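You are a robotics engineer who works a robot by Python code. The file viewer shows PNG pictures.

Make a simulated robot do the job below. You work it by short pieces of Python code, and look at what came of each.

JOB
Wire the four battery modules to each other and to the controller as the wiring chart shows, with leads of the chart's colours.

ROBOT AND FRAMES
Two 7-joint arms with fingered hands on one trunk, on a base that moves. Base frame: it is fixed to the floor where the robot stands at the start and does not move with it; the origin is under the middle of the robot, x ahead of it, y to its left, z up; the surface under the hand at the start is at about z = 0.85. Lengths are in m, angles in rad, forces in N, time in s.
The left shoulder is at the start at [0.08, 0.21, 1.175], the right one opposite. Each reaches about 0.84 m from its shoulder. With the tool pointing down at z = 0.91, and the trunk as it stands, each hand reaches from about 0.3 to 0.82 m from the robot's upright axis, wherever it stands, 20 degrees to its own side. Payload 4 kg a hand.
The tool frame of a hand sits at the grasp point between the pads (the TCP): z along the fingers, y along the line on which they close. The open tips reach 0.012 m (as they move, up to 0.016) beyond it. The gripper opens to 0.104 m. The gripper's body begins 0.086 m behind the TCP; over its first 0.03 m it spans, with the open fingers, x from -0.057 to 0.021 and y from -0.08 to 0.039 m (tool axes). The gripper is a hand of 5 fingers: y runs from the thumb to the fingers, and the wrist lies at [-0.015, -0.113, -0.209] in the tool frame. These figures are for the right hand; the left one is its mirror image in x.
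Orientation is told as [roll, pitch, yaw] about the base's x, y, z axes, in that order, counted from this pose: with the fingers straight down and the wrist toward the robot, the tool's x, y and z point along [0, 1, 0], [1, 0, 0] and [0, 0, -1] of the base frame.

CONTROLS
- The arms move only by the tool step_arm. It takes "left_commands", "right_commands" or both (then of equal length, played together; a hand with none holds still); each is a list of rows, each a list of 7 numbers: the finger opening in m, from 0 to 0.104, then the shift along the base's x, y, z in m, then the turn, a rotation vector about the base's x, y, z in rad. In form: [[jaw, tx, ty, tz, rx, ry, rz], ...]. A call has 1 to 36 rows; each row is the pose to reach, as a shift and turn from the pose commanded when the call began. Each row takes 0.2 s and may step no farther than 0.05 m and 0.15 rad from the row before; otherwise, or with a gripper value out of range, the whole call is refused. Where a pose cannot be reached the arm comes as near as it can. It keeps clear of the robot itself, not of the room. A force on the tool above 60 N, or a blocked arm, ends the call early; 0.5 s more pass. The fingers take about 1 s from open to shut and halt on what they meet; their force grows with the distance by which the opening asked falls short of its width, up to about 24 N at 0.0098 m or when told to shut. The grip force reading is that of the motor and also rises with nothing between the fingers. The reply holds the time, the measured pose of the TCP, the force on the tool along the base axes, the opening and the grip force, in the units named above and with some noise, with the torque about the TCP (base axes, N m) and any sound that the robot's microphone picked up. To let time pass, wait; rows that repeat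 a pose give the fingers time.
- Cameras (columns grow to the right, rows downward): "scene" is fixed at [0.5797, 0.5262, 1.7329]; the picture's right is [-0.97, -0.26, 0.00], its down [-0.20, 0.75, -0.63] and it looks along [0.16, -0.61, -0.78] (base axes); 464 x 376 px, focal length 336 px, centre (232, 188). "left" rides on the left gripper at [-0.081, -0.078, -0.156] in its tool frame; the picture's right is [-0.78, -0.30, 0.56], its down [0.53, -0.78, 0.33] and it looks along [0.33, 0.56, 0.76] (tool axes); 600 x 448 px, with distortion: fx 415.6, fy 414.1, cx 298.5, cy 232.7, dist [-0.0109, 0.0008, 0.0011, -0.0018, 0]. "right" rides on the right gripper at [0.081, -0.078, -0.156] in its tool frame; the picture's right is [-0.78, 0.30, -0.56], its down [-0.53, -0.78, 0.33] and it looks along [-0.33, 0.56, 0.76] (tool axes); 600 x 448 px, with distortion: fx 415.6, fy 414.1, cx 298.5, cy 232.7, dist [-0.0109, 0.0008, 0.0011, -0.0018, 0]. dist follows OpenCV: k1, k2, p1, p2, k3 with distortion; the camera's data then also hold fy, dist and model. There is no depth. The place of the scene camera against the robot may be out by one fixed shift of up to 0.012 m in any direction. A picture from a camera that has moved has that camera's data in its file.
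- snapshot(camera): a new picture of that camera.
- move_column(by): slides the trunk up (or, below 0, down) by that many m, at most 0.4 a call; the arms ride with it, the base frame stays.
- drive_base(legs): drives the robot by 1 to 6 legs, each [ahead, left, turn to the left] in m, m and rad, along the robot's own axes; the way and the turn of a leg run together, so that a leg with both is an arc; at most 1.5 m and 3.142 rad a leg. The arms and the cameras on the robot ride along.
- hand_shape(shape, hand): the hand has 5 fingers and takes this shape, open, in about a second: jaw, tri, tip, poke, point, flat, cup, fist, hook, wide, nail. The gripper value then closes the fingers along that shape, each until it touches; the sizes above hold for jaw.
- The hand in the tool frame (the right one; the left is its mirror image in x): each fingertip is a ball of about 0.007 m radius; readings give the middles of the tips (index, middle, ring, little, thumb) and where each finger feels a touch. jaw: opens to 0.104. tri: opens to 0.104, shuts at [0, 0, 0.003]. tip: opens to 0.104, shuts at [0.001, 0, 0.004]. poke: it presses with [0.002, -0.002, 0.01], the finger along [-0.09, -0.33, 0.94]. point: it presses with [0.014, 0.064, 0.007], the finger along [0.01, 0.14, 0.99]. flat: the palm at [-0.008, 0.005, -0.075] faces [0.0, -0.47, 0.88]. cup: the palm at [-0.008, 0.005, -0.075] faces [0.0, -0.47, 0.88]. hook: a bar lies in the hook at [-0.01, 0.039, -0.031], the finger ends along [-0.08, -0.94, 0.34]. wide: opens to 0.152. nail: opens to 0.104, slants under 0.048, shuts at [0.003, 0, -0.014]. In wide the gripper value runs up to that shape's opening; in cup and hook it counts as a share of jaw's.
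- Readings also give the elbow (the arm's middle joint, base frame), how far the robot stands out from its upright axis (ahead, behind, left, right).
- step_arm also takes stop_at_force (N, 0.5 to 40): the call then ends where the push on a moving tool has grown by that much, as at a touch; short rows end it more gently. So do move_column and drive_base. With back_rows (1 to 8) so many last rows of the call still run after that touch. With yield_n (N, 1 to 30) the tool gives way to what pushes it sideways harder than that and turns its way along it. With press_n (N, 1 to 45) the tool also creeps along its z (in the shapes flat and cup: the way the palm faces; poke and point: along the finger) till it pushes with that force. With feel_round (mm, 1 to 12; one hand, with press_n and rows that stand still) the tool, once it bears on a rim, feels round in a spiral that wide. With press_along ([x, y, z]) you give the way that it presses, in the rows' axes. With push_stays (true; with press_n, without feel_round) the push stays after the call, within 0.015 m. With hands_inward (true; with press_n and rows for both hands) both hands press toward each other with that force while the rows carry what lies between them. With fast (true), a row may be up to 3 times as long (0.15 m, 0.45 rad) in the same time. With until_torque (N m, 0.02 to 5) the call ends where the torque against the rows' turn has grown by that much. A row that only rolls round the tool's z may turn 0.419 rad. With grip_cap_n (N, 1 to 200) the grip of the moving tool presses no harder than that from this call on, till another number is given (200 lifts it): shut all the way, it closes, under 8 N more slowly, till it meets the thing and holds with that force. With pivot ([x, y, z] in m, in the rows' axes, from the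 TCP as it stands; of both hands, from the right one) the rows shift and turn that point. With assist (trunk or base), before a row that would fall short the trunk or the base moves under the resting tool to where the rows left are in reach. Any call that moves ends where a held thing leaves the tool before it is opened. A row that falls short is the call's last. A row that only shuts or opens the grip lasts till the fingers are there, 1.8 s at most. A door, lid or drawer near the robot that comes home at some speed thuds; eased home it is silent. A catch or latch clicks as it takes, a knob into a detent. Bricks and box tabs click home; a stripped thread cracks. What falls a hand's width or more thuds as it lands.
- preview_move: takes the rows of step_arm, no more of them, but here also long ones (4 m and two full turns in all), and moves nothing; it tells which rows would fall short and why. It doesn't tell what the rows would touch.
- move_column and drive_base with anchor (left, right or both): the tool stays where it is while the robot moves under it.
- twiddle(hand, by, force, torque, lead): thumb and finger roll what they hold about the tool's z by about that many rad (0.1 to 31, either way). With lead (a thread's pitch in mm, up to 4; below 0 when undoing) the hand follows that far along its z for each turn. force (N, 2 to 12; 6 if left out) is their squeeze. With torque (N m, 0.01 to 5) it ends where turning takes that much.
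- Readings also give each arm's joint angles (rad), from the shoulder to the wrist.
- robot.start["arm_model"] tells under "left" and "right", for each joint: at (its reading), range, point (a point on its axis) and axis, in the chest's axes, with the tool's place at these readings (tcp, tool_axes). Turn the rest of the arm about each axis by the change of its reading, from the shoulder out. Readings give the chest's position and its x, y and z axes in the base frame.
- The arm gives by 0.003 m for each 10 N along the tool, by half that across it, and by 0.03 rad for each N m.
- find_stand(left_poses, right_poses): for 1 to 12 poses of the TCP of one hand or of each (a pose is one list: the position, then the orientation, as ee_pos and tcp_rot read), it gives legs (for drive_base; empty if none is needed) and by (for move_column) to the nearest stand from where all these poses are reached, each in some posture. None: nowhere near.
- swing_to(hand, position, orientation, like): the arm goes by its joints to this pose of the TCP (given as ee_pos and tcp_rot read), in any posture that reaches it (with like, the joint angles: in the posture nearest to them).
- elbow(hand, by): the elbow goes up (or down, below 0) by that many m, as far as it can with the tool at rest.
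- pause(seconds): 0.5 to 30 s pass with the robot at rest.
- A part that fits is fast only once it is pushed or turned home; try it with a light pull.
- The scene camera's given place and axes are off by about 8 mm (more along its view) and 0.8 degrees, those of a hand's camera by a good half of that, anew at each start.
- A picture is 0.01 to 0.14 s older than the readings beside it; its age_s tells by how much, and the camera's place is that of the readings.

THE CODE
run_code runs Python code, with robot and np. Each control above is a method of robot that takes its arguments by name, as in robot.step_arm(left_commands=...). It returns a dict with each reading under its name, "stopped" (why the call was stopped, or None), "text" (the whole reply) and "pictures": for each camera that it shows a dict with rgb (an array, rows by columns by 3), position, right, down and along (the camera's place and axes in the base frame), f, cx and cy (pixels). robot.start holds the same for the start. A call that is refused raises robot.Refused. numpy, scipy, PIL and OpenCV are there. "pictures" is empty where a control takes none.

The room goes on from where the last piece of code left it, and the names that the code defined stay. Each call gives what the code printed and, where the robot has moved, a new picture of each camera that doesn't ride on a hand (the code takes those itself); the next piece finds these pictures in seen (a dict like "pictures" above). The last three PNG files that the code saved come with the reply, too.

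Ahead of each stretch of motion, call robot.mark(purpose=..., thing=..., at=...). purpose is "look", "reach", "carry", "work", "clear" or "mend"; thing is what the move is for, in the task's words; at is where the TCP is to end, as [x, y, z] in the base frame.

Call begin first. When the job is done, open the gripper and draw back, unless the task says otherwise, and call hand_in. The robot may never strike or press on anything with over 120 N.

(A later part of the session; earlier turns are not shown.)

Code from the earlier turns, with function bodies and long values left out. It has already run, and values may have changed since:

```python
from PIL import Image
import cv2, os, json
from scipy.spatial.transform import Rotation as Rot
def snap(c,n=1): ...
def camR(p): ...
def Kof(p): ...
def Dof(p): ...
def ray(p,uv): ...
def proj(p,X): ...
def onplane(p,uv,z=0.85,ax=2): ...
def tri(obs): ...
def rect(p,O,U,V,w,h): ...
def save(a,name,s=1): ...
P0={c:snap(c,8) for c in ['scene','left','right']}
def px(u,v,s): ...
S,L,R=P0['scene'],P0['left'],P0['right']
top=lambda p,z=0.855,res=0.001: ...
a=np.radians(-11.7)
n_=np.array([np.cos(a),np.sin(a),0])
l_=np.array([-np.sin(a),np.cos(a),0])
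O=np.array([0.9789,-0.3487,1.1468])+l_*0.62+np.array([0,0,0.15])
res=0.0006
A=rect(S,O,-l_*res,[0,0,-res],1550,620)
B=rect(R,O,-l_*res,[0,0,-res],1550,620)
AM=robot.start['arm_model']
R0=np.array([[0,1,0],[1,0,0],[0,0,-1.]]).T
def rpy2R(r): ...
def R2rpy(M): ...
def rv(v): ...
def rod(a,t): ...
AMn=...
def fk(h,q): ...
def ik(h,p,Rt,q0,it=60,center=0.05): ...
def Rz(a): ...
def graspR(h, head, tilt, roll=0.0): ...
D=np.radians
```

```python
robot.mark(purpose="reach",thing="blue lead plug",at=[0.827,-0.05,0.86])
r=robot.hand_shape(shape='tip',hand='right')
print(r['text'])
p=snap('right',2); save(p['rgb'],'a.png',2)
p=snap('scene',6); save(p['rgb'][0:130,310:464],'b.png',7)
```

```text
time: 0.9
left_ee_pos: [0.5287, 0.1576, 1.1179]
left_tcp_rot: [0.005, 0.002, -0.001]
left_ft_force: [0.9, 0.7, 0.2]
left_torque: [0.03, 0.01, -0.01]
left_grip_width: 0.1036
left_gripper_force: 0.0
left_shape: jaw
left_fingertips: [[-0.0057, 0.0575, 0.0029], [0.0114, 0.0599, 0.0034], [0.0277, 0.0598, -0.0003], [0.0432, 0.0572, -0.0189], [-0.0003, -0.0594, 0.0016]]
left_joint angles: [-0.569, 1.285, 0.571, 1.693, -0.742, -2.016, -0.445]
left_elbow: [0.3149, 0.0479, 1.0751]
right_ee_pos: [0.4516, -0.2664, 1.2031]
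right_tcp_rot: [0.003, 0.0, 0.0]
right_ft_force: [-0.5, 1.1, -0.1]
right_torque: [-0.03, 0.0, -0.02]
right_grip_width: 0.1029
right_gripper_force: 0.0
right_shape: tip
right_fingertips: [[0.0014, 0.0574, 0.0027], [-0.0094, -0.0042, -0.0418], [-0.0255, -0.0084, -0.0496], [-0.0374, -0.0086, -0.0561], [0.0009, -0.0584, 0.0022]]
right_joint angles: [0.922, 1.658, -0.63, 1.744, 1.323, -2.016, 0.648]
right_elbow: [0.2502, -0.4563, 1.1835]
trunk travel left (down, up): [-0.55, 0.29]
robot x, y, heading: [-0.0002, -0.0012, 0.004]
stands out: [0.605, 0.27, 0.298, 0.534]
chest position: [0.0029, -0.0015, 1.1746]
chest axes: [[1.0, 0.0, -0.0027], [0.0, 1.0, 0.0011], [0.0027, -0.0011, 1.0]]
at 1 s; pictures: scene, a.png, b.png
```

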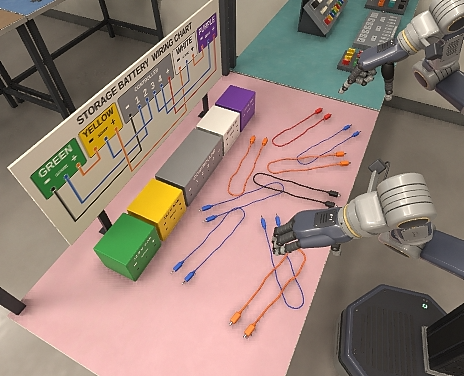

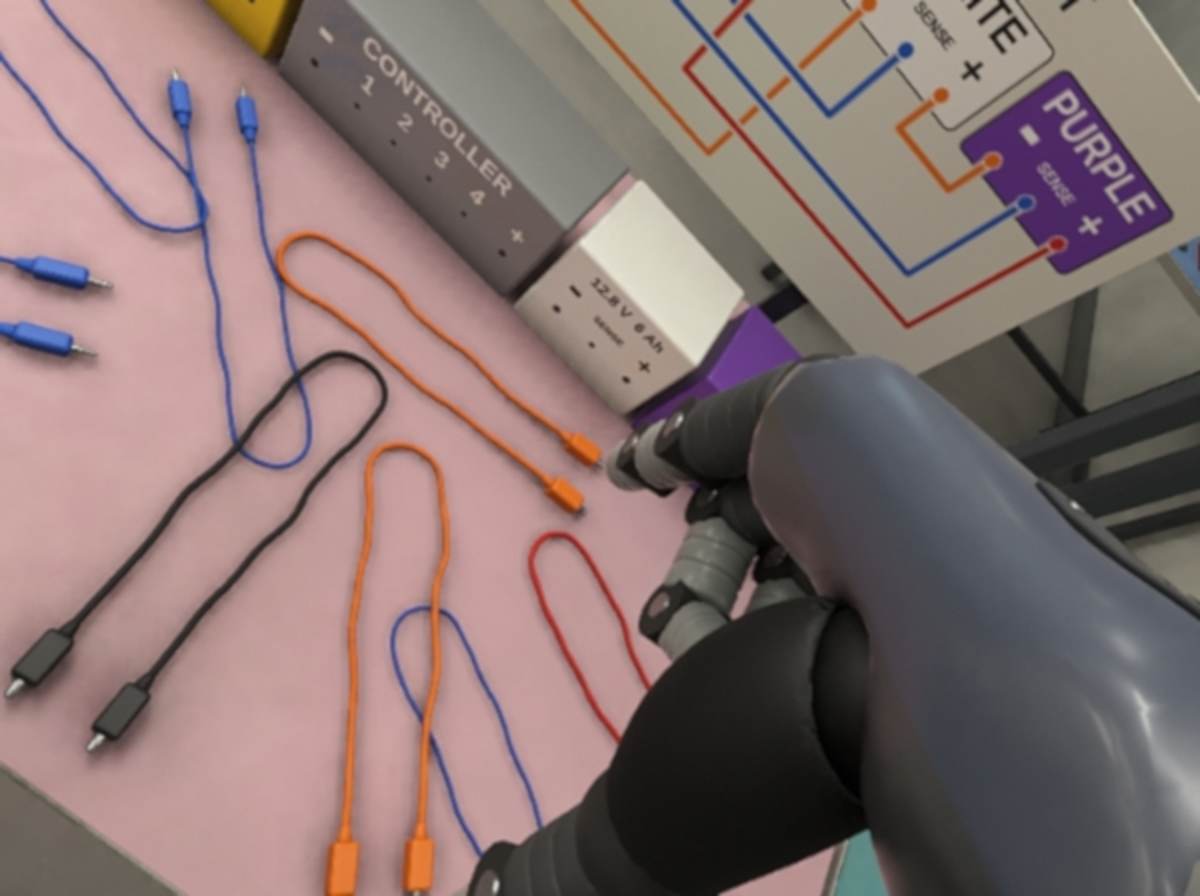

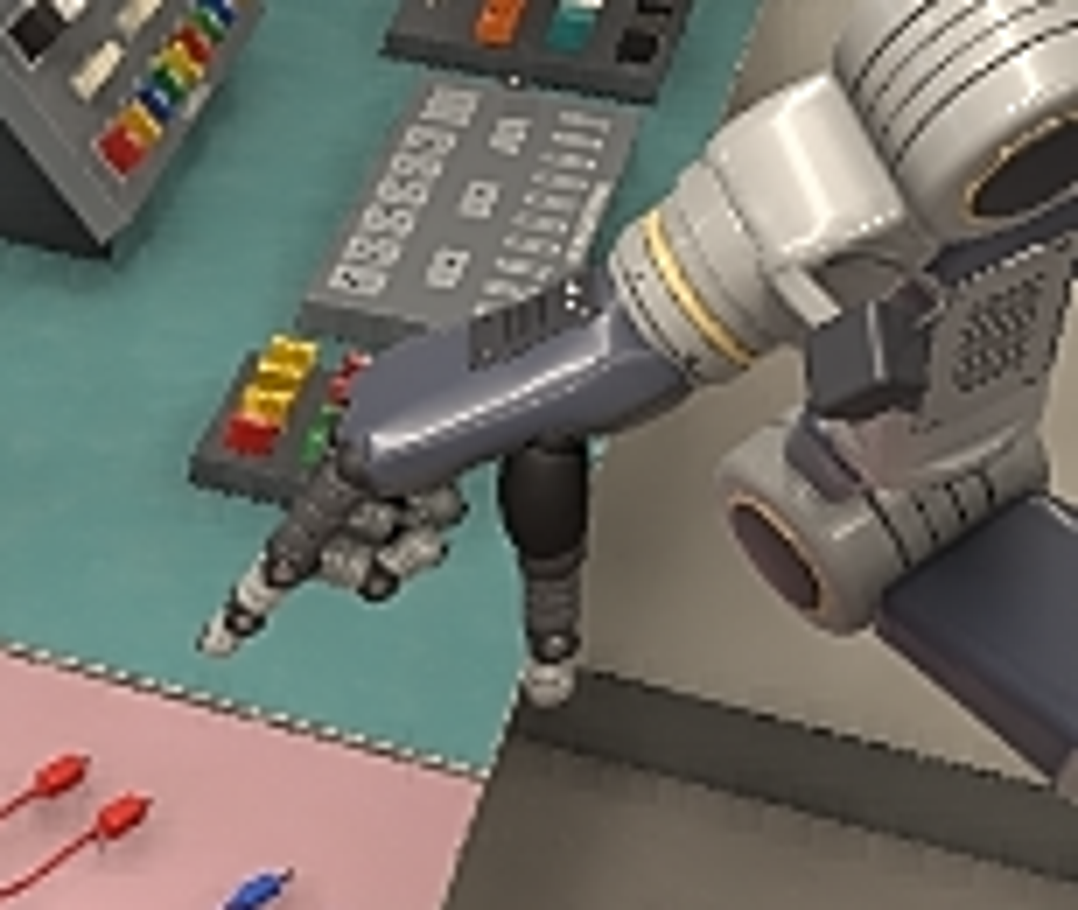

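```python
import time
picksR=[(0.82,0.12,47),(0.786,0.148,47),(0.80,0.334,77),(0.754,0.35,77),(0.587,0.39,74),(0.544,0.404,74),(0.468,-0.066,187),(0.47,-0.112,187)]
insR=[(0.855,0.39,0),(0.855,0.215,0),(0.855,0.04,0)]
def evalstand(h,st,poses,z):
    u0,v0,hd,zc=st; out=[]
    sg=1 if h=='right' else -1
    qs,_,_,_=ik(h,np.array([0.55,-0.25*sg,0.9-zc]),graspR(h,D(90*sg),D(30)),AMn[h]['at'],30)
    for (u,v,a),zz in zip(poses,z):
        p=Rz(-D(hd))@np.array([u-u0,v-v0,zz-zc])
        q,e,mg,pts=ik(h,p,graspR(h,D(a-hd),D(30)),qs,35)
        out.append((-e*10 if e>0.002 else mg,pts[3,2]+zc))
    return np.array(out)
t=time.time()
for st in [(0.18,0.42,0,1.175),(0.2,0.45,0,1.22),(0.2,0.45,0,1.26),(0.2,0.35,15,1.22),(0.2,0.3,25,1.22),(0.17,0.35,15,1.22),(0.17,0.3,25,1.22),(0.2,0.5,-12,1.22),(0.2,0.4,10,1.22)]:
    o=evalstand('right',st,picksR+insR,[0.86]*8+[0.885]*3)
    print(st,np.round(o[:,0],2),'elb',np.round(o[:,1],2))
print(time.time()-t)
T=np.array([n_,l_,[0,0,1]])
for nm,uv in dict(fr=(1140,330),br=(690,215),bl=(25,945),f=(860,1125),postl=(62,940),postr=(680,225)).items(): print(nm,T@onplane(S,px(*uv,3),0.85))
for nm,uv in dict(a=(1025,935),b=(1140,855),c=(1010,1070),d=(1270,880)).items(): print(nm,onplane(S,px(*uv,3),0.25))
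```

```text
(0.18, 0.42, 0, 1.175) [ 0.95  0.87  1.01  0.93  0.43  0.35  0.05 -0.17  0.41  0.44  0.6 ] elb [0.94 0.92 0.95 0.93 0.92 0.94 1.13 1.13 1.03 0.96 0.96]
(0.2, 0.45, 0, 1.22) [ 1.01  0.97  1.07  0.96  0.45  0.38  0.05 -0.22  0.45  0.52  0.73] elb [0.96 0.94 0.97 0.94 0.96 0.98 1.15 1.13 1.03 0.98 0.99]
(0.2, 0.45, 0, 1.26) [ 1.04  1.    1.17  1.05  0.57  0.49  0.07 -0.14  0.51  0.61  0.83] elb [0.99 0.98 1.   0.98 1.   1.03 1.15 1.14 1.07 1.02 1.02]
(0.2, 0.35, 15, 1.22) [0.92 0.8  0.97 0.82 0.46 0.43 0.13 0.16 0.37 0.41 0.57] elb [0.93 0.92 0.94 0.93 0.97 0.98 1.18 1.17 1.03 0.96 0.95]
(0.2, 0.3, 25, 1.22) [ 0.82  0.7   0.89  0.76  0.47  0.46 -0.21 -0.27  0.34  0.36  0.51] elb [0.92 0.92 0.93 0.92 0.97 0.97 1.23 1.22 1.02 0.96 0.94]
(0.17, 0.35, 15, 1.22) [0.93 0.91 1.02 0.93 0.51 0.46 0.21 0.14 0.42 0.46 0.6 ] elb [0.94 0.93 0.95 0.94 0.95 0.97 1.17 1.16 1.06 0.98 0.97]
(0.17, 0.3, 25, 1.22) [ 0.91  0.8   0.98  0.86  0.51  0.49 -0.07 -0.05  0.37  0.41  0.54] elb [0.93 0.92 0.94 0.93 0.95 0.97 1.2  1.19 1.05 0.97 0.95]
(0.2, 0.5, -12, 1.22) [ 1.05  1.09  1.16  1.08  0.55  0.44 -1.   -3.75  0.41  0.64  0.7 ] elb [1.   0.97 0.99 0.97 0.94 0.96 1.13 1.15 1.06 1.01 1.03]
(0.2, 0.4, 10, 1.22) [0.91 0.88 1.01 0.85 0.42 0.37 0.16 0.07 0.39 0.45 0.63] elb [0.94 0.93 0.95 0.93 0.97 0.99 1.16 1.15 1.02 0.96 0.96]
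2.350633144378662
fr [ 0.41708528 -0.6542977   0.85      ]
br [ 1.10350386 -0.62992689  0.85      ]
bl [1.10996523 0.63066781 0.85      ]
f [0.41639501 0.43849562 0.85      ]
postl [1.08481912 0.61334928 0.85      ]
postr [ 1.1048945 -0.5983588  0.85     ]
a [ 0.24646348 -0.08384408  0.25      ]
b [ 0.08305499 -0.25297372  0.25      ]
c [0.25546082 0.10490497 0.25      ]
d [-0.1061863  -0.26234975  0.25      ]
at 1 s; pictures: none, as the robot has not moved
```

```python
def evalstand(h,st,poses,z,tilt=30):
    u0,v0,hd,zc=st; out=[]
    sg=1 if h=='right' else -1
    qs,_,_,_=ik(h,np.array([0.55,-0.25*sg,0.9-zc]),graspR(h,D(90*sg),D(tilt)),AMn[h]['at'],30)
    for (u,v,a),zz in zip(poses,z):
        p=Rz(-D(hd))@np.array([u-u0,v-v0,zz-zc]); q=qs
        a0=90*sg
        for f in (0.33,0.66,1):
            pp=np.array([0.55,-0.25*sg,0.9-zc])*(1-f)+p*f
            q,e,mg,pts=ik(h,pp,graspR(h,D(a0*(1-f)+f*(a-hd)),D(tilt)),q,14 if f<1 else 35,center=0.02)
        out.append((-e*10 if e>0.002 else mg,pts[3,2]+zc,*q))
    return np.array(out)
np.set_printoptions(linewidth=200,suppress=True,precision=4)
for st in [(0.17,0.35,15,1.22),(0.17,0.35,15,1.28),(0.19,0.35,10,1.26),(0.19,0.33,10,1.26),(0.19,0.35,5,1.26),(0.2,0.37,5,1.28)]:
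  for tl in (20,30):
    o=evalstand('right',st,picksR+insR,[0.86]*8+[0.885]*3,tl)
    print(st,tl,np.round(o[:,0],2),'elb',np.round(o[:,1].min(),2))
  print(np.round(o[[7,8],2:],2))
picksL=[(0.635,0.09,-56),(0.595,0.062,-56),(0.81,-0.23,-80),(0.765,-0.24,-80),(0.472,-0.26,-146),(0.5,-0.295,-146),(0.47,-0.444,-113),(0.515,-0.465,-113),(0.6,-0.5,-108),(0.64,-0.51,-108)]
insL=[(0.855,0.175,0),(0.855,-0.1,0),(0.855,-0.35,0)]
for st in [(0.17,-0.35,0,1.26),(0.17,-0.35,-10,1.26),(0.17,-0.3,-15,1.26),(0.15,-0.38,-10,1.24)]:
    o=evalstand('left',st,picksL+insL,[0.86]*10+[0.885]*3,30)
    print(st,np.round(o[:,0],2),'elb',np.round(o[:,1].min(),2))
```

```text
(0.17, 0.35, 15, 1.22) 20 [0.8  0.74 0.88 0.8  0.55 0.4  0.08 0.11 0.1  0.28 0.43] elb 0.93
(0.17, 0.35, 15, 1.22) 30 [0.87 0.86 1.03 0.93 0.51 0.46 0.2  0.12 0.38 0.38 0.57] elb 0.93
[[ 1.63  1.33 -1.92  0.92  1.93 -1.88 -1.93]
 [-0.31  1.07 -0.36  0.45 -0.48 -1.62  2.48]]
(0.17, 0.35, 15, 1.28) 20 [ 0.96  0.93  1.04  0.97  0.68  0.55  0.1   0.15 -2.34  0.43  0.59] elb 0.99
(0.17, 0.35, 15, 1.28) 30 [0.92 0.91 1.18 1.07 0.57 0.4  0.22 0.13 0.12 0.52 0.73] elb 0.98
[[ 1.57  1.15 -1.8   0.75  1.72 -1.87 -2.02]
 [-0.36  1.12 -0.45  0.15 -0.39 -1.43  2.63]]
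(0.19, 0.35, 10, 1.26) 20 [ 0.9   0.85  0.97  0.9   0.66  0.56  0.16  0.2  -1.87  0.36  0.51] elb 0.98
(0.19, 0.35, 10, 1.26) 30 [0.97 0.95 1.14 1.02 0.55 0.41 0.23 0.15 0.19 0.46 0.65] elb 0.96
[[ 1.53  1.22 -1.88  0.88  1.81 -1.85 -1.94]
 [-0.45  1.12 -0.44  0.23 -0.4  -1.5   2.6 ]]
(0.19, 0.33, 10, 1.26) 20 [ 0.88  0.83  0.97  0.89  0.71  0.59  0.15  0.18 -2.76  0.35  0.49] elb 0.98
(0.19, 0.33, 10, 1.26) 30 [ 1.01  0.98  1.14  1.05  0.58  0.44  0.26  0.19 -0.71  0.44  0.62] elb 0.97
[[ 1.55  1.22 -1.9   0.97  1.84 -1.82 -1.88]
 [-0.54  1.26 -0.55  0.03 -0.26 -1.39  2.67]]
(0.19, 0.35, 5, 1.26) 20 [ 0.91  0.85  1.    0.92  0.72  0.6   0.29  0.23 -3.11  0.4   0.54] elb 0.98
(0.19, 0.35, 5, 1.26) 30 [ 1.09  1.04  1.16  1.09  0.6   0.46  0.22  0.14 -2.14  0.48  0.66] elb 0.97
[[ 1.4   1.2  -1.84  0.86  1.81 -1.86 -1.92]
 [-0.65  1.34 -0.56  0.03 -0.24 -1.27  2.67]]
(0.2, 0.37, 5, 1.28) 20 [ 0.98  0.93  1.05  0.98  0.62  0.51  0.28  0.22 -2.46  0.43  0.59] elb 1.0
(0.2, 0.37, 5, 1.28) 30 [1.05 1.01 1.21 1.09 0.52 0.36 0.2  0.13 0.05 0.52 0.73] elb 0.99
[[ 1.38  1.15 -1.79  0.73  1.71 -1.88 -2.02]
 [-0.54  1.15 -0.51  0.09 -0.32 -1.4   2.64]]
(0.17, -0.35, 0, 1.26) [ 0.64  0.65  1.01  0.95  0.26  0.27  0.19  0.18  0.61  0.67  0.51  0.78 -2.68] elb 0.96
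(0.17, -0.35, -10, 1.26) [0.57 0.58 0.93 0.9  0.56 0.45 0.11 0.26 0.63 0.68 0.72 1.   0.29] elb 0.96
(0.17, -0.3, -15, 1.26) [0.63 0.56 0.97 0.95 0.63 0.61 0.14 0.22 0.59 0.67 0.92 1.05 0.13] elb 0.97
(0.15, -0.38, -10, 1.24) [0.52 0.48 0.86 0.81 0.36 0.1  0.19 0.3  0.61 0.73 0.53 0.95 0.37] elb 0.94
at 1 s; pictures: none, as the robot has not moved
```

```python
robot.mark(purpose="reach",thing="blue lead plug",at=[0.827,-0.05,0.86])
r=robot.move_column(by=0.075)
PR1=snap('right',4); PL1=snap('left',4)
r=robot.drive_base(legs=[[0.265,0.328,-0.05]])
print(r['text'])
PR2=snap('right',4); PL2=snap('left',4)
save(PR2['rgb'],'a.png',2); save(PL2['rgb'],'b.png',2)
ST=r
```

```text
time: 5.5
left_ee_pos: [0.809, 0.4527, 1.1918]
left_tcp_rot: [0.001, 0.004, -0.049]
left_ft_force: [0.4, -0.6, 0.1]
left_torque: [0.0, -0.01, -0.03]
left_grip_width: 0.1036
left_gripper_force: 0.0
left_shape: jaw
left_fingertips: [[-0.0057, 0.0575, 0.0029], [0.0114, 0.0599, 0.0034], [0.0277, 0.0598, -0.0003], [0.0432, 0.0572, -0.0189], [-0.0003, -0.0594, 0.0016]]
left_joint angles: [-0.569, 1.283, 0.574, 1.691, -0.742, -2.014, -0.445]
left_elbow: [0.5852, 0.3515, 1.1493]
right_ee_pos: [0.7091, 0.0333, 1.2779]
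right_tcp_rot: [0.001, 0.004, -0.048]
right_ft_force: [-0.2, 0.2, -0.1]
right_torque: [-0.02, 0.0, -0.03]
right_grip_width: 0.1036
right_gripper_force: 0.1
right_shape: tip
right_fingertips: [[0.001, 0.0577, 0.0017], [-0.0092, -0.0041, -0.0475], [-0.0254, -0.0078, -0.0547], [-0.0371, -0.0076, -0.0617], [-0.0003, -0.0599, 0.0023]]
right_joint angles: [0.923, 1.658, -0.632, 1.744, 1.323, -2.012, 0.646]
right_elbow: [0.4984, -0.148, 1.2617]
trunk travel left (down, up): [-0.625, 0.215]
robot x, y, heading: [0.2699, 0.3212, -0.049]
stands out: [0.607, 0.27, 0.299, 0.533]
chest position: [0.2736, 0.3193, 1.2495]
chest axes: [[0.9988, -0.0483, -0.0034], [0.0483, 0.9988, 0.0004], [0.0033, -0.0005, 1.0]]
at 6 s; pictures: scene, a.png, b.png
```

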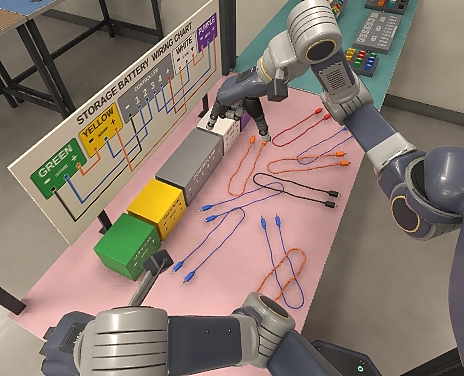

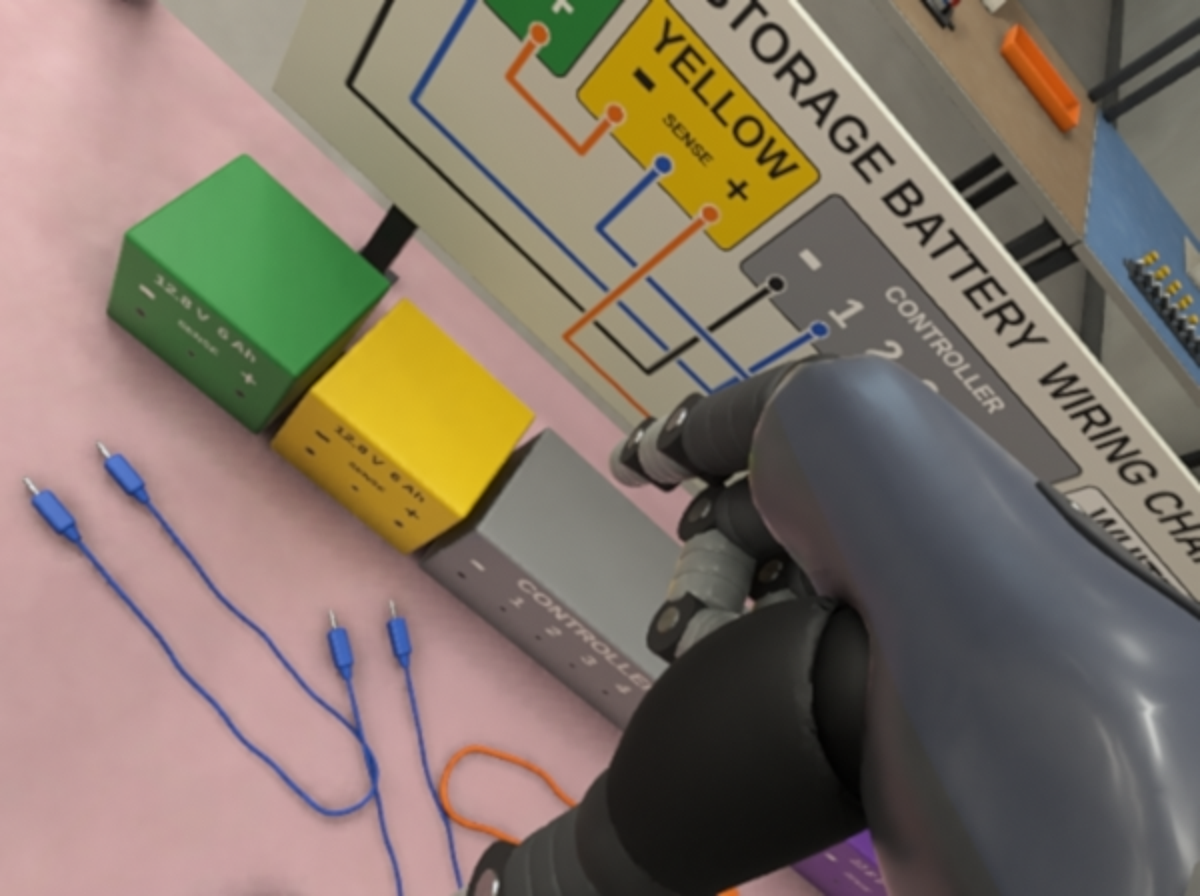

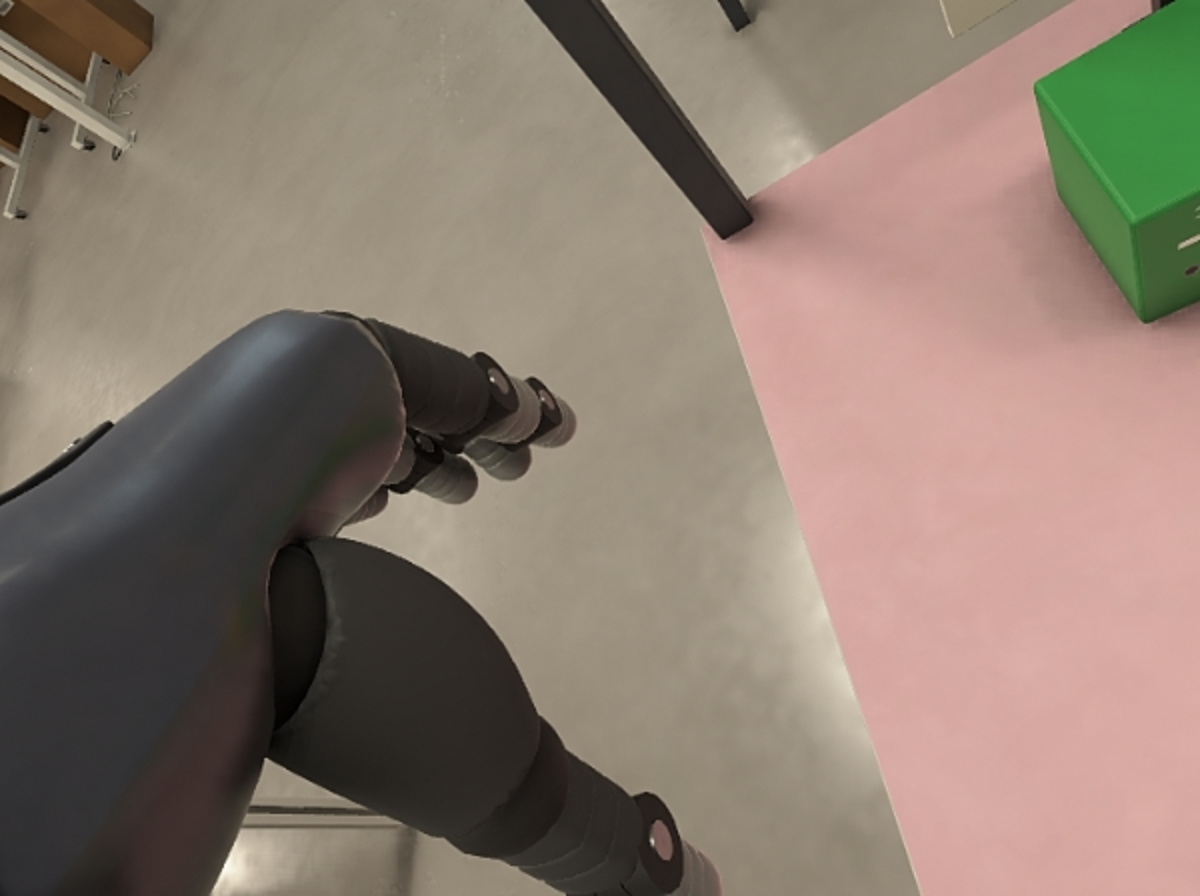

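```python
from scipy.spatial.transform import Slerp
from scipy.interpolate import PchipInterpolator
VIEWS=[]
def orth(M):
    U,_,Vt=np.linalg.svd(M); return U@Vt
def snap(c,n=4,keep=True):
    rs=[robot.snapshot(camera=c) for i in range(n)]
    ps=[r['pictures'][c] for r in rs]
    p=dict(ps[-1]); p['rgb']=np.clip(np.mean([q['rgb'].astype(np.float32) for q in ps],0)+.5,0,255).astype(np.uint8)
    p['position']=np.mean([q['position'] for q in ps],0)
    M=orth(np.mean([camR(q) for q in ps],0)); p['right'],p['down'],p['along']=M
    p['cam']=c
    if c!='scene' and c+'_ee_pos' in rs[0]:
        p['tp']=np.mean([r[c+'_ee_pos'] for r in rs],0); p['tR']=orth(np.mean([rpy2R(r[c+'_tcp_rot']) for r in rs],0))
        p['tips']=np.mean([r[c+'_fingertips'] for r in rs],0); p['F']=np.mean([r[c+'_ft_force'] for r in rs],0)
        p['sd']=np.std([r[c+'_ee_pos'] for r in rs],0)
    if keep: VIEWS.append(p)
    return p
rr=robot.snapshot(camera='right'); print(rr.keys()); print(rr['text'])
p=snap('right',6,False); print({k:v for k,v in p.items() if k!='rgb'})
```

```text
dict_keys(['stopped', 'text', 'taken', 'pictures'])
taken
{'position': array([0.6343, 0.1177, 1.4334]), 'right': array([ 0.2602, -0.7896,  0.5557]), 'down': array([-0.8029, -0.4966, -0.3298]), 'along': array([ 0.5363, -0.3604, -0.7632]), 'f': 415.6, 'cx': 298.5, 'cy': 232.7, 'fy': 414.1, 'dist': array([-0.0109,  0.0008,  0.0011, -0.0018,  0.    ]), 'model': 'radial', 'age_s': 0.103, 'cam': 'right'}
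at 6 s; pictures: none, as the robot has not moved
```

```python
ps=[robot.snapshot(camera='right')['pictures']['right'] for i in range(5)]
print(np.array([np.r_[q['position'],q['along']] for q in ps]))
for h in ('left','right'):
  for rd,pp in ((robot.start,P0[h]),(ST,PR2 if h=='right' else PL2)):
    Rt=rpy2R(rd[h+'_tcp_rot']); print(h,Rt.T@(pp['position']-rd[h+'_ee_pos']),(camR(pp)@Rt).ravel())
CMD={}; JAW={'left':0.104,'right':0.104}; LAST={}
def sync(r,hs=('left','right')):
    LAST.update({k:v for k,v in r.items() if k!='pictures'})
    for h in hs: CMD[h]=(np.array(r[h+'_ee_pos'],float),rpy2R(r[h+'_tcp_rot']))
sync(ST)
def mkpath(h,wps,vmax=0.04,wmax=0.11,n=None,ease=True):
    # wps: list of (pos,R,jaw); smooth path from the commanded pose
    p0,Ra=CMD[h]; Ps=[p0]+[np.array(w[0],float) for w in wps]; Rs=[Ra]+[w[1] for w in wps]; Js=[JAW[h]]+[w[2] for w in wps]
    seg=[max(np.linalg.norm(Ps[i+1]-Ps[i])/vmax,np.linalg.norm(Rot.from_matrix(Rs[i+1]@Rs[i].T).as_rotvec())/wmax,0.6) for i in range(len(wps))]
    s=np.r_[0,np.cumsum(seg)]
    fP=PchipInterpolator(s,np.array(Ps)); sl=Slerp(s,Rot.from_matrix(np.array(Rs)))
    N=n or int(np.ceil(s[-1]+(1.2 if ease and s[-1]>1.5 else 0)))
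    while True:
        w=np.ones(N)
        if ease and N>=4: w[0]=0.6; w[-1]=0.4; w[-2]=0.8
        ss=np.minimum(np.cumsum(w)/w.sum()*s[-1],s[-1])
        X=fP(ss); M=sl(ss); J=np.interp(ss,s,Js)
        dX=np.linalg.norm(np.diff(np.vstack([p0,X]),axis=0),axis=1).max()
        Ma=Rot.concatenate([Rot.from_matrix(Ra),M]); dR=(Ma[1:]*Ma[:-1].inv()).magnitude().max()
        if dX<0.049 and dR<0.146: break
        N+=1
    return [(X[i],M[i].as_matrix(),J[i]) for i in range(N)]
def torows(h,path,base=None):
    p0,Ra=base or CMD[h]
    return [[float(np.clip(j,0,0.104)),*map(float,p-p0),*map(float,Rot.from_matrix(M@Ra.T).as_rotvec())] for p,M,j in path]
def preview(**paths):
    kw={}
    for h,pa in paths.items():
        k=int(np.ceil(len(pa)/36)); pa=pa[::-1][::k][::-1]
        kw[h+'_commands']=torows(h,pa)
    r=robot.preview_move(**kw); return r['text']
def run(paths,**kw):
    N=max(len(p) for p in paths.values())
    paths={h:p+[p[-1]]*(N-len(p)) for h,p in paths.items()}
    nch=int(np.ceil(N/36)); k=int(np.ceil(N/nch))
    for i in range(0,N,k):
        r=robot.step_arm(**{h+'_commands':torows(h,p[i:i+k]) for h,p in paths.items()},**kw)
        sync(r,())
        for h,p in paths.items():
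            e=p[i:i+k][-1]; CMD[h]=(e[0],e[1]); JAW[h]=e[2]
            if r['stopped'] or np.linalg.norm(e[0]-r[h+'_ee_pos'])>0.012 or any(x in kw for x in('press_n','yield_n')): sync(r,(h,))
        if r['stopped']: print('STOPPED',r['stopped']); break
    return r
STD=('left_','right_','time','trunk travel','robot x','stands out','chest ')
def show(r,h):
    for ln in r['text'].split('\n'):
        if not ln.startswith(STD) or (ln.startswith(h+'_') and 'shape' not in ln): print(ln)
TA=np.radians(-11.7)
def W(u,v,z): return Rz(TA)@np.array([u,v,z])
def Tb(X): return Rz(-TA)@np.asarray(X,float)
TILT=D(30)
Rg=graspR('right',TA+D(47),TILT); pg=W(0.82,0.12,0.86)
pa=mkpath('right',[(pg+np.array([-0.05,-0.03,0.10]),Rg,0.04)])
pl,Rl=CMD['left']
pb=mkpath('left',[(np.array([0.62,0.72,1.15]),Rz(0.35)@Rl,0.104)],n=len(pa))
print(len(pa),preview(right=pa,left=pb))
```

```text
[[ 0.6343  0.1177  1.4334  0.5363 -0.3603 -0.7632]
 [ 0.6343  0.1177  1.4334  0.5363 -0.3603 -0.7632]
 [ 0.6343  0.1177  1.4334  0.5363 -0.3603 -0.7632]
 [ 0.6343  0.1177  1.4334  0.5363 -0.3603 -0.7632]
 [ 0.6343  0.1177  1.4334  0.5363 -0.3603 -0.7632]]
left [-0.0806 -0.0786 -0.1559] [-0.7783 -0.2958  0.5538  0.5335 -0.7767  0.3349  0.331   0.5562  0.7623]
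left [-0.0805 -0.0805 -0.1554] [-0.7762 -0.2958  0.5569  0.5346 -0.7769  0.3324  0.3343  0.5557  0.7611]
right [ 0.0825 -0.0796 -0.1574] [-0.7753  0.2958 -0.5579 -0.5345 -0.778   0.3303 -0.3364  0.5543  0.7613]
right [ 0.0809 -0.0794 -0.1551] [-0.7756  0.2956 -0.5577 -0.5349 -0.7769  0.3324 -0.3349  0.556   0.7606]
11 every row is in reach
left fingertips at the last pose, as now bent (base frame): [[0.674, 0.732, 1.148], [0.67, 0.749, 1.147], [0.666, 0.765, 1.151], [0.659, 0.779, 1.17], [0.561, 0.703, 1.149]]
right fingertips at the last pose, as now bent (base frame): [[0.81, -0.124, 0.96], [0.747, -0.093, 0.997], [0.731, -0.101, 0.996], [0.719, -0.108, 0.996], [0.741, -0.028, 0.959]]
at 6 s; pictures: scene
```

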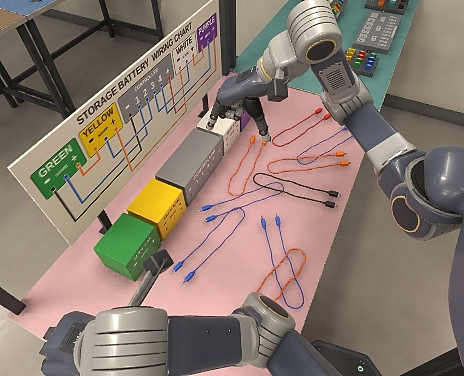

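```python
robot.mark(purpose="reach",thing="blue lead plug",at=list(map(float,pg)))
r=run({'right':pa,'left':pb}); print(r['text'])
MOUNT=[]
def logmount(r,p):
    h=p['cam']; Rt=rpy2R(r[h+'_tcp_rot']); MOUNT.append((h,Rt.T@(p['position']-r[h+'_ee_pos']),camR(p)@Rt))
for h in ('left','right'):
    for rd,pp in ((robot.start,P0[h]),(ST,PR2 if h=='right' else PL2)): pp['cam']=h; logmount(rd,pp)
V1=snap('right'); logmount(r,V1); save(V1['rgb'],'a.png',2)
print(CMD['right'][0],R2rpy(CMD['right'][1]))
```

```text
time: 8.9
left_ee_pos: [0.6175, 0.7219, 1.1501]
left_tcp_rot: [0.005, 0.004, 0.299]
left_ft_force: [0.7, 0.2, 0.3]
left_torque: [-0.01, -0.01, 0.03]
left_grip_width: 0.1036
left_gripper_force: 0.2
left_shape: jaw
left_fingertips: [[-0.0057, 0.0575, 0.0029], [0.0114, 0.0599, 0.0034], [0.0277, 0.0598, -0.0003], [0.0432, 0.0572, -0.0189], [-0.0003, -0.0594, 0.0016]]
left_joint angles: [-0.204, 1.848, 1.203, 2.145, -1.356, -1.744, -1.574]
left_elbow: [0.6384, 0.4321, 1.3259]
right_ee_pos: [0.7765, -0.0774, 0.9612]
right_tcp_rot: [0.523, 0.001, -0.96]
right_ft_force: [0.0, -0.5, 0.0]
right_torque: [-0.01, -0.02, -0.02]
right_grip_width: 0.0392
right_gripper_force: 0.0
right_shape: tip
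right_fingertips: [[0.0005, 0.0266, 0.0044], [-0.0092, -0.0041, -0.0475], [-0.0254, -0.0078, -0.0547], [-0.0366, -0.0075, -0.0619], [-0.0002, -0.0285, 0.0031]]
right_joint angles: [1.456, 0.777, -1.4, 1.827, 0.417, -1.159, 1.292]
right_elbow: [0.3363, -0.1036, 1.0354]
left joints allow a turn about the tool's z of: [0.698, -3.142]
right joints allow a turn about the tool's z of: [2.094, -0.698]
trunk travel left (down, up): [-0.625, 0.215]
robot x, y, heading: [0.2699, 0.3212, -0.049]
stands out: [0.555, 0.27, 0.486, 0.488]
chest position: [0.2735, 0.3198, 1.2508]
chest axes: [[0.9988, -0.0485, -0.0021], [0.0485, 0.9988, 0.0005], [0.0021, -0.0006, 1.0]]
[ 0.7773 -0.0788  0.96  ] [ 0.5236  0.     -0.9547]
at 9 s; pictures: scene, a.png
```

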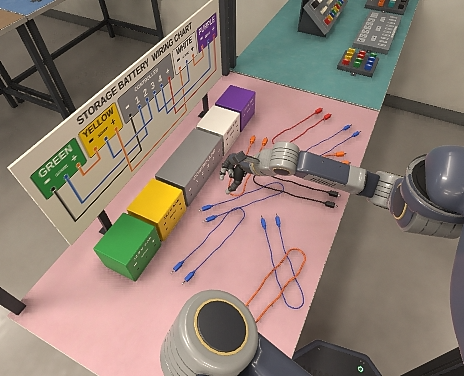

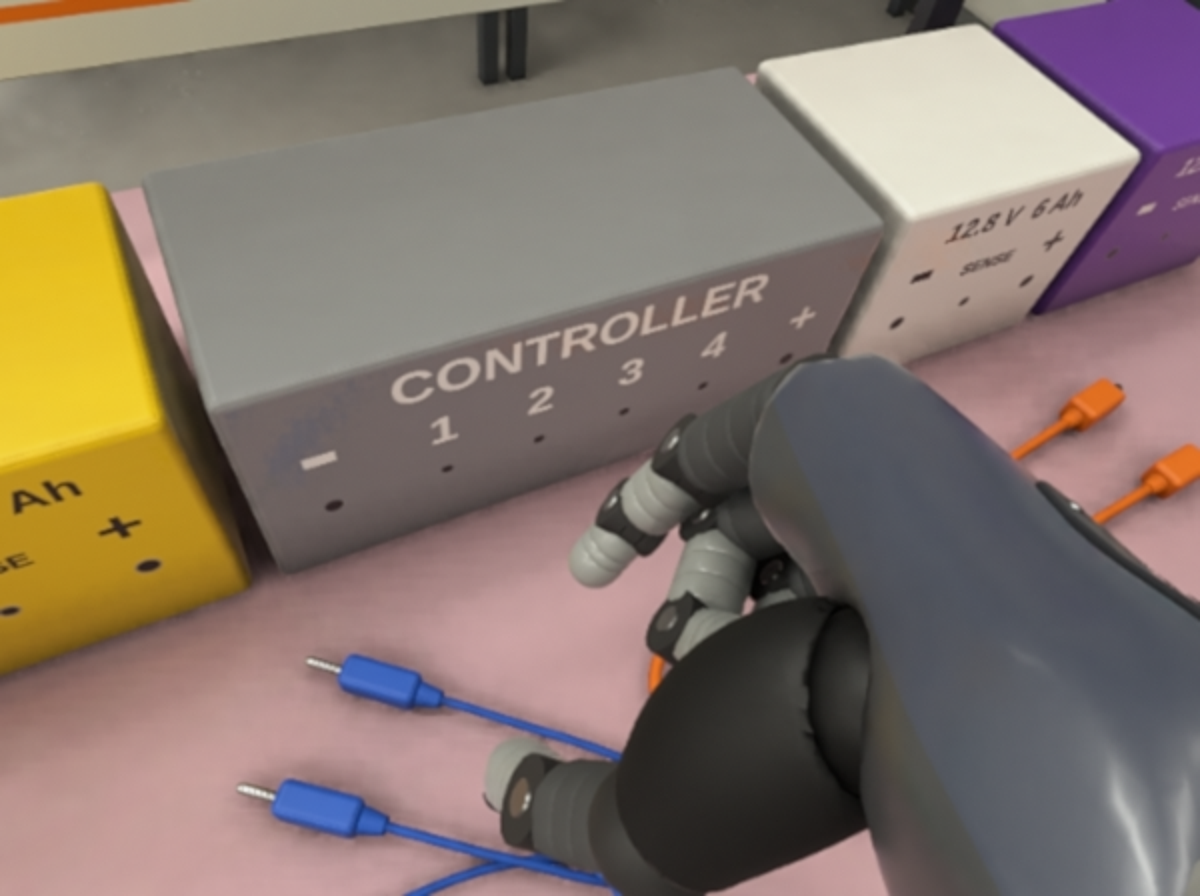

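```python
SN=['G-','GS','G+','Y-','YS','Y+','C-','C1','C2','C3','C4','C+','W-','WS','W+','P-','PS','P+']
def blob(p,uv,rad=5,search=2):
    g=p['rgb'].astype(float).max(2) if True else None
    u,v=uv
    gs=cv2.GaussianBlur(g,(0,0),1.0)
    ui,vi=int(round(u)),int(round(v))
    if not(rad+search<ui<g.shape[1]-rad-search-1 and rad+search<vi<g.shape[0]-rad-search-1): return None
    w=gs[vi-search:vi+search+1,ui-search:ui+search+1]; k=np.unravel_index(w.argmin(),w.shape); vi+=k[0]-search; ui+=k[1]-search
    w=g[vi-rad:vi+rad+1,ui-rad:ui+rad+1]
    bg=np.median(np.r_[w[0],w[-1],w[:,0],w[:,-1]]); d=bg-w; d=np.clip(d-0.35*d.max(),0,None)
    yy,xx=np.mgrid[-rad:rad+1,-rad:rad+1]
    return np.array([ui+(d*xx).sum()/d.sum(),vi+(d*yy).sum()/d.sum()])
P0['scene']['cam']='scene'; PR1['cam']='right'; PL1['cam']='left'
for p in (P0['left'],P0['right'],PR1,PL1): p['stand']=0
for p in (PR2,PL2,V1): p['stand']=1
P0['scene']['stand']=0
OBS=[]
def addobs(p,d,s=2,refine=True,sig=0.4):
    for k,uv in d.items():
        q=np.array(px(*uv,s))
        if refine:
            b=blob(p,q)
            if b is None: continue
            q=b
        OBS.append((p,k,q,sig))
addobs(P0['left'],{'G-':(548,224),'GS':(593,197),'G+':(640,167),'Y-':(715,121),'YS':(770,87),'Y+':(827,51)})
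addobs(P0['right'],{'C-':(315,63),'C1':(357,105),'C2':(392,142),'C3':(428,178),'C4':(463,214),'C+':(501,253),'W-':(555,308),'WS':(591,345),'W+':(625,380)})
addobs(PR2,{'G-':(141,313),'GS':(192,353),'G+':(241,394),'Y-':(310,451),'YS':(355,488),'Y+':(398,523),'C-':(462,575),'C1':(503,609),'C2':(538,638),'C3':(572,665),'C4':(605,692)},sig=0.6)
addobs(V1,{'YS':(10,611),'Y+':(148,566),'C-':(334,506),'C1':(447,468),'C2':(539,439),'C3':(624,411),'C4':(703,385),'C+':(786,357),'W-':(897,323),'WS':(964,301),'W+':(1026,281),'P-':(1112,254),'PS':(1164,237)})
addobs(PL2,{'G-':(1191,271)},refine=False,sig=0.7)
# pin tips
addobs(P0['left'],{'b1':(915,94),'b2':(883,156),'a1':(631,299),'a2':(626,357),'c1':(1188,266)},refine=False,sig=0.8)
addobs(P0['right'],{'b1':(240,87),'b2':(174,67),'c1':(110,285)},refine=False,sig=0.8)
addobs(PR2,{'b1':(391,601),'b2':(331,611),'a1':(100,444),'a2':(27,479)},refine=False,sig=0.8)
addobs(V1,{'b1':(307,660),'b2':(238,788)},refine=False,sig=0.8)
save(np.hstack([PR1['rgb'],PL1['rgb']]),'a.png',1.5)
def crop(p,c,hw,s,marks=(),hh=None):
    hh=hh or hw
    M=np.array([[s,0,-(c[0]-hw)*s],[0,s,-(c[1]-hh)*s]],float)
    im=cv2.warpAffine(p['rgb'],M,(int(2*hw*s),int(2*hh*s)),flags=cv2.INTER_CUBIC)
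    for m in marks:
        q=M@np.r_[m,1]; cv2.drawMarker(im,(int(round(q[0])),int(round(q[1]))),(0,255,0),cv2.MARKER_CROSS,8,1)
    return im
save(crop(V1,(280,330),80,7),'b.png')
save(np.hstack([crop(PR2,(320,230),40,7),crop(PL2,(280,215),40,7)]),'c.png')
```

```text
at 9 s; pictures: a.png, b.png, c.png
```

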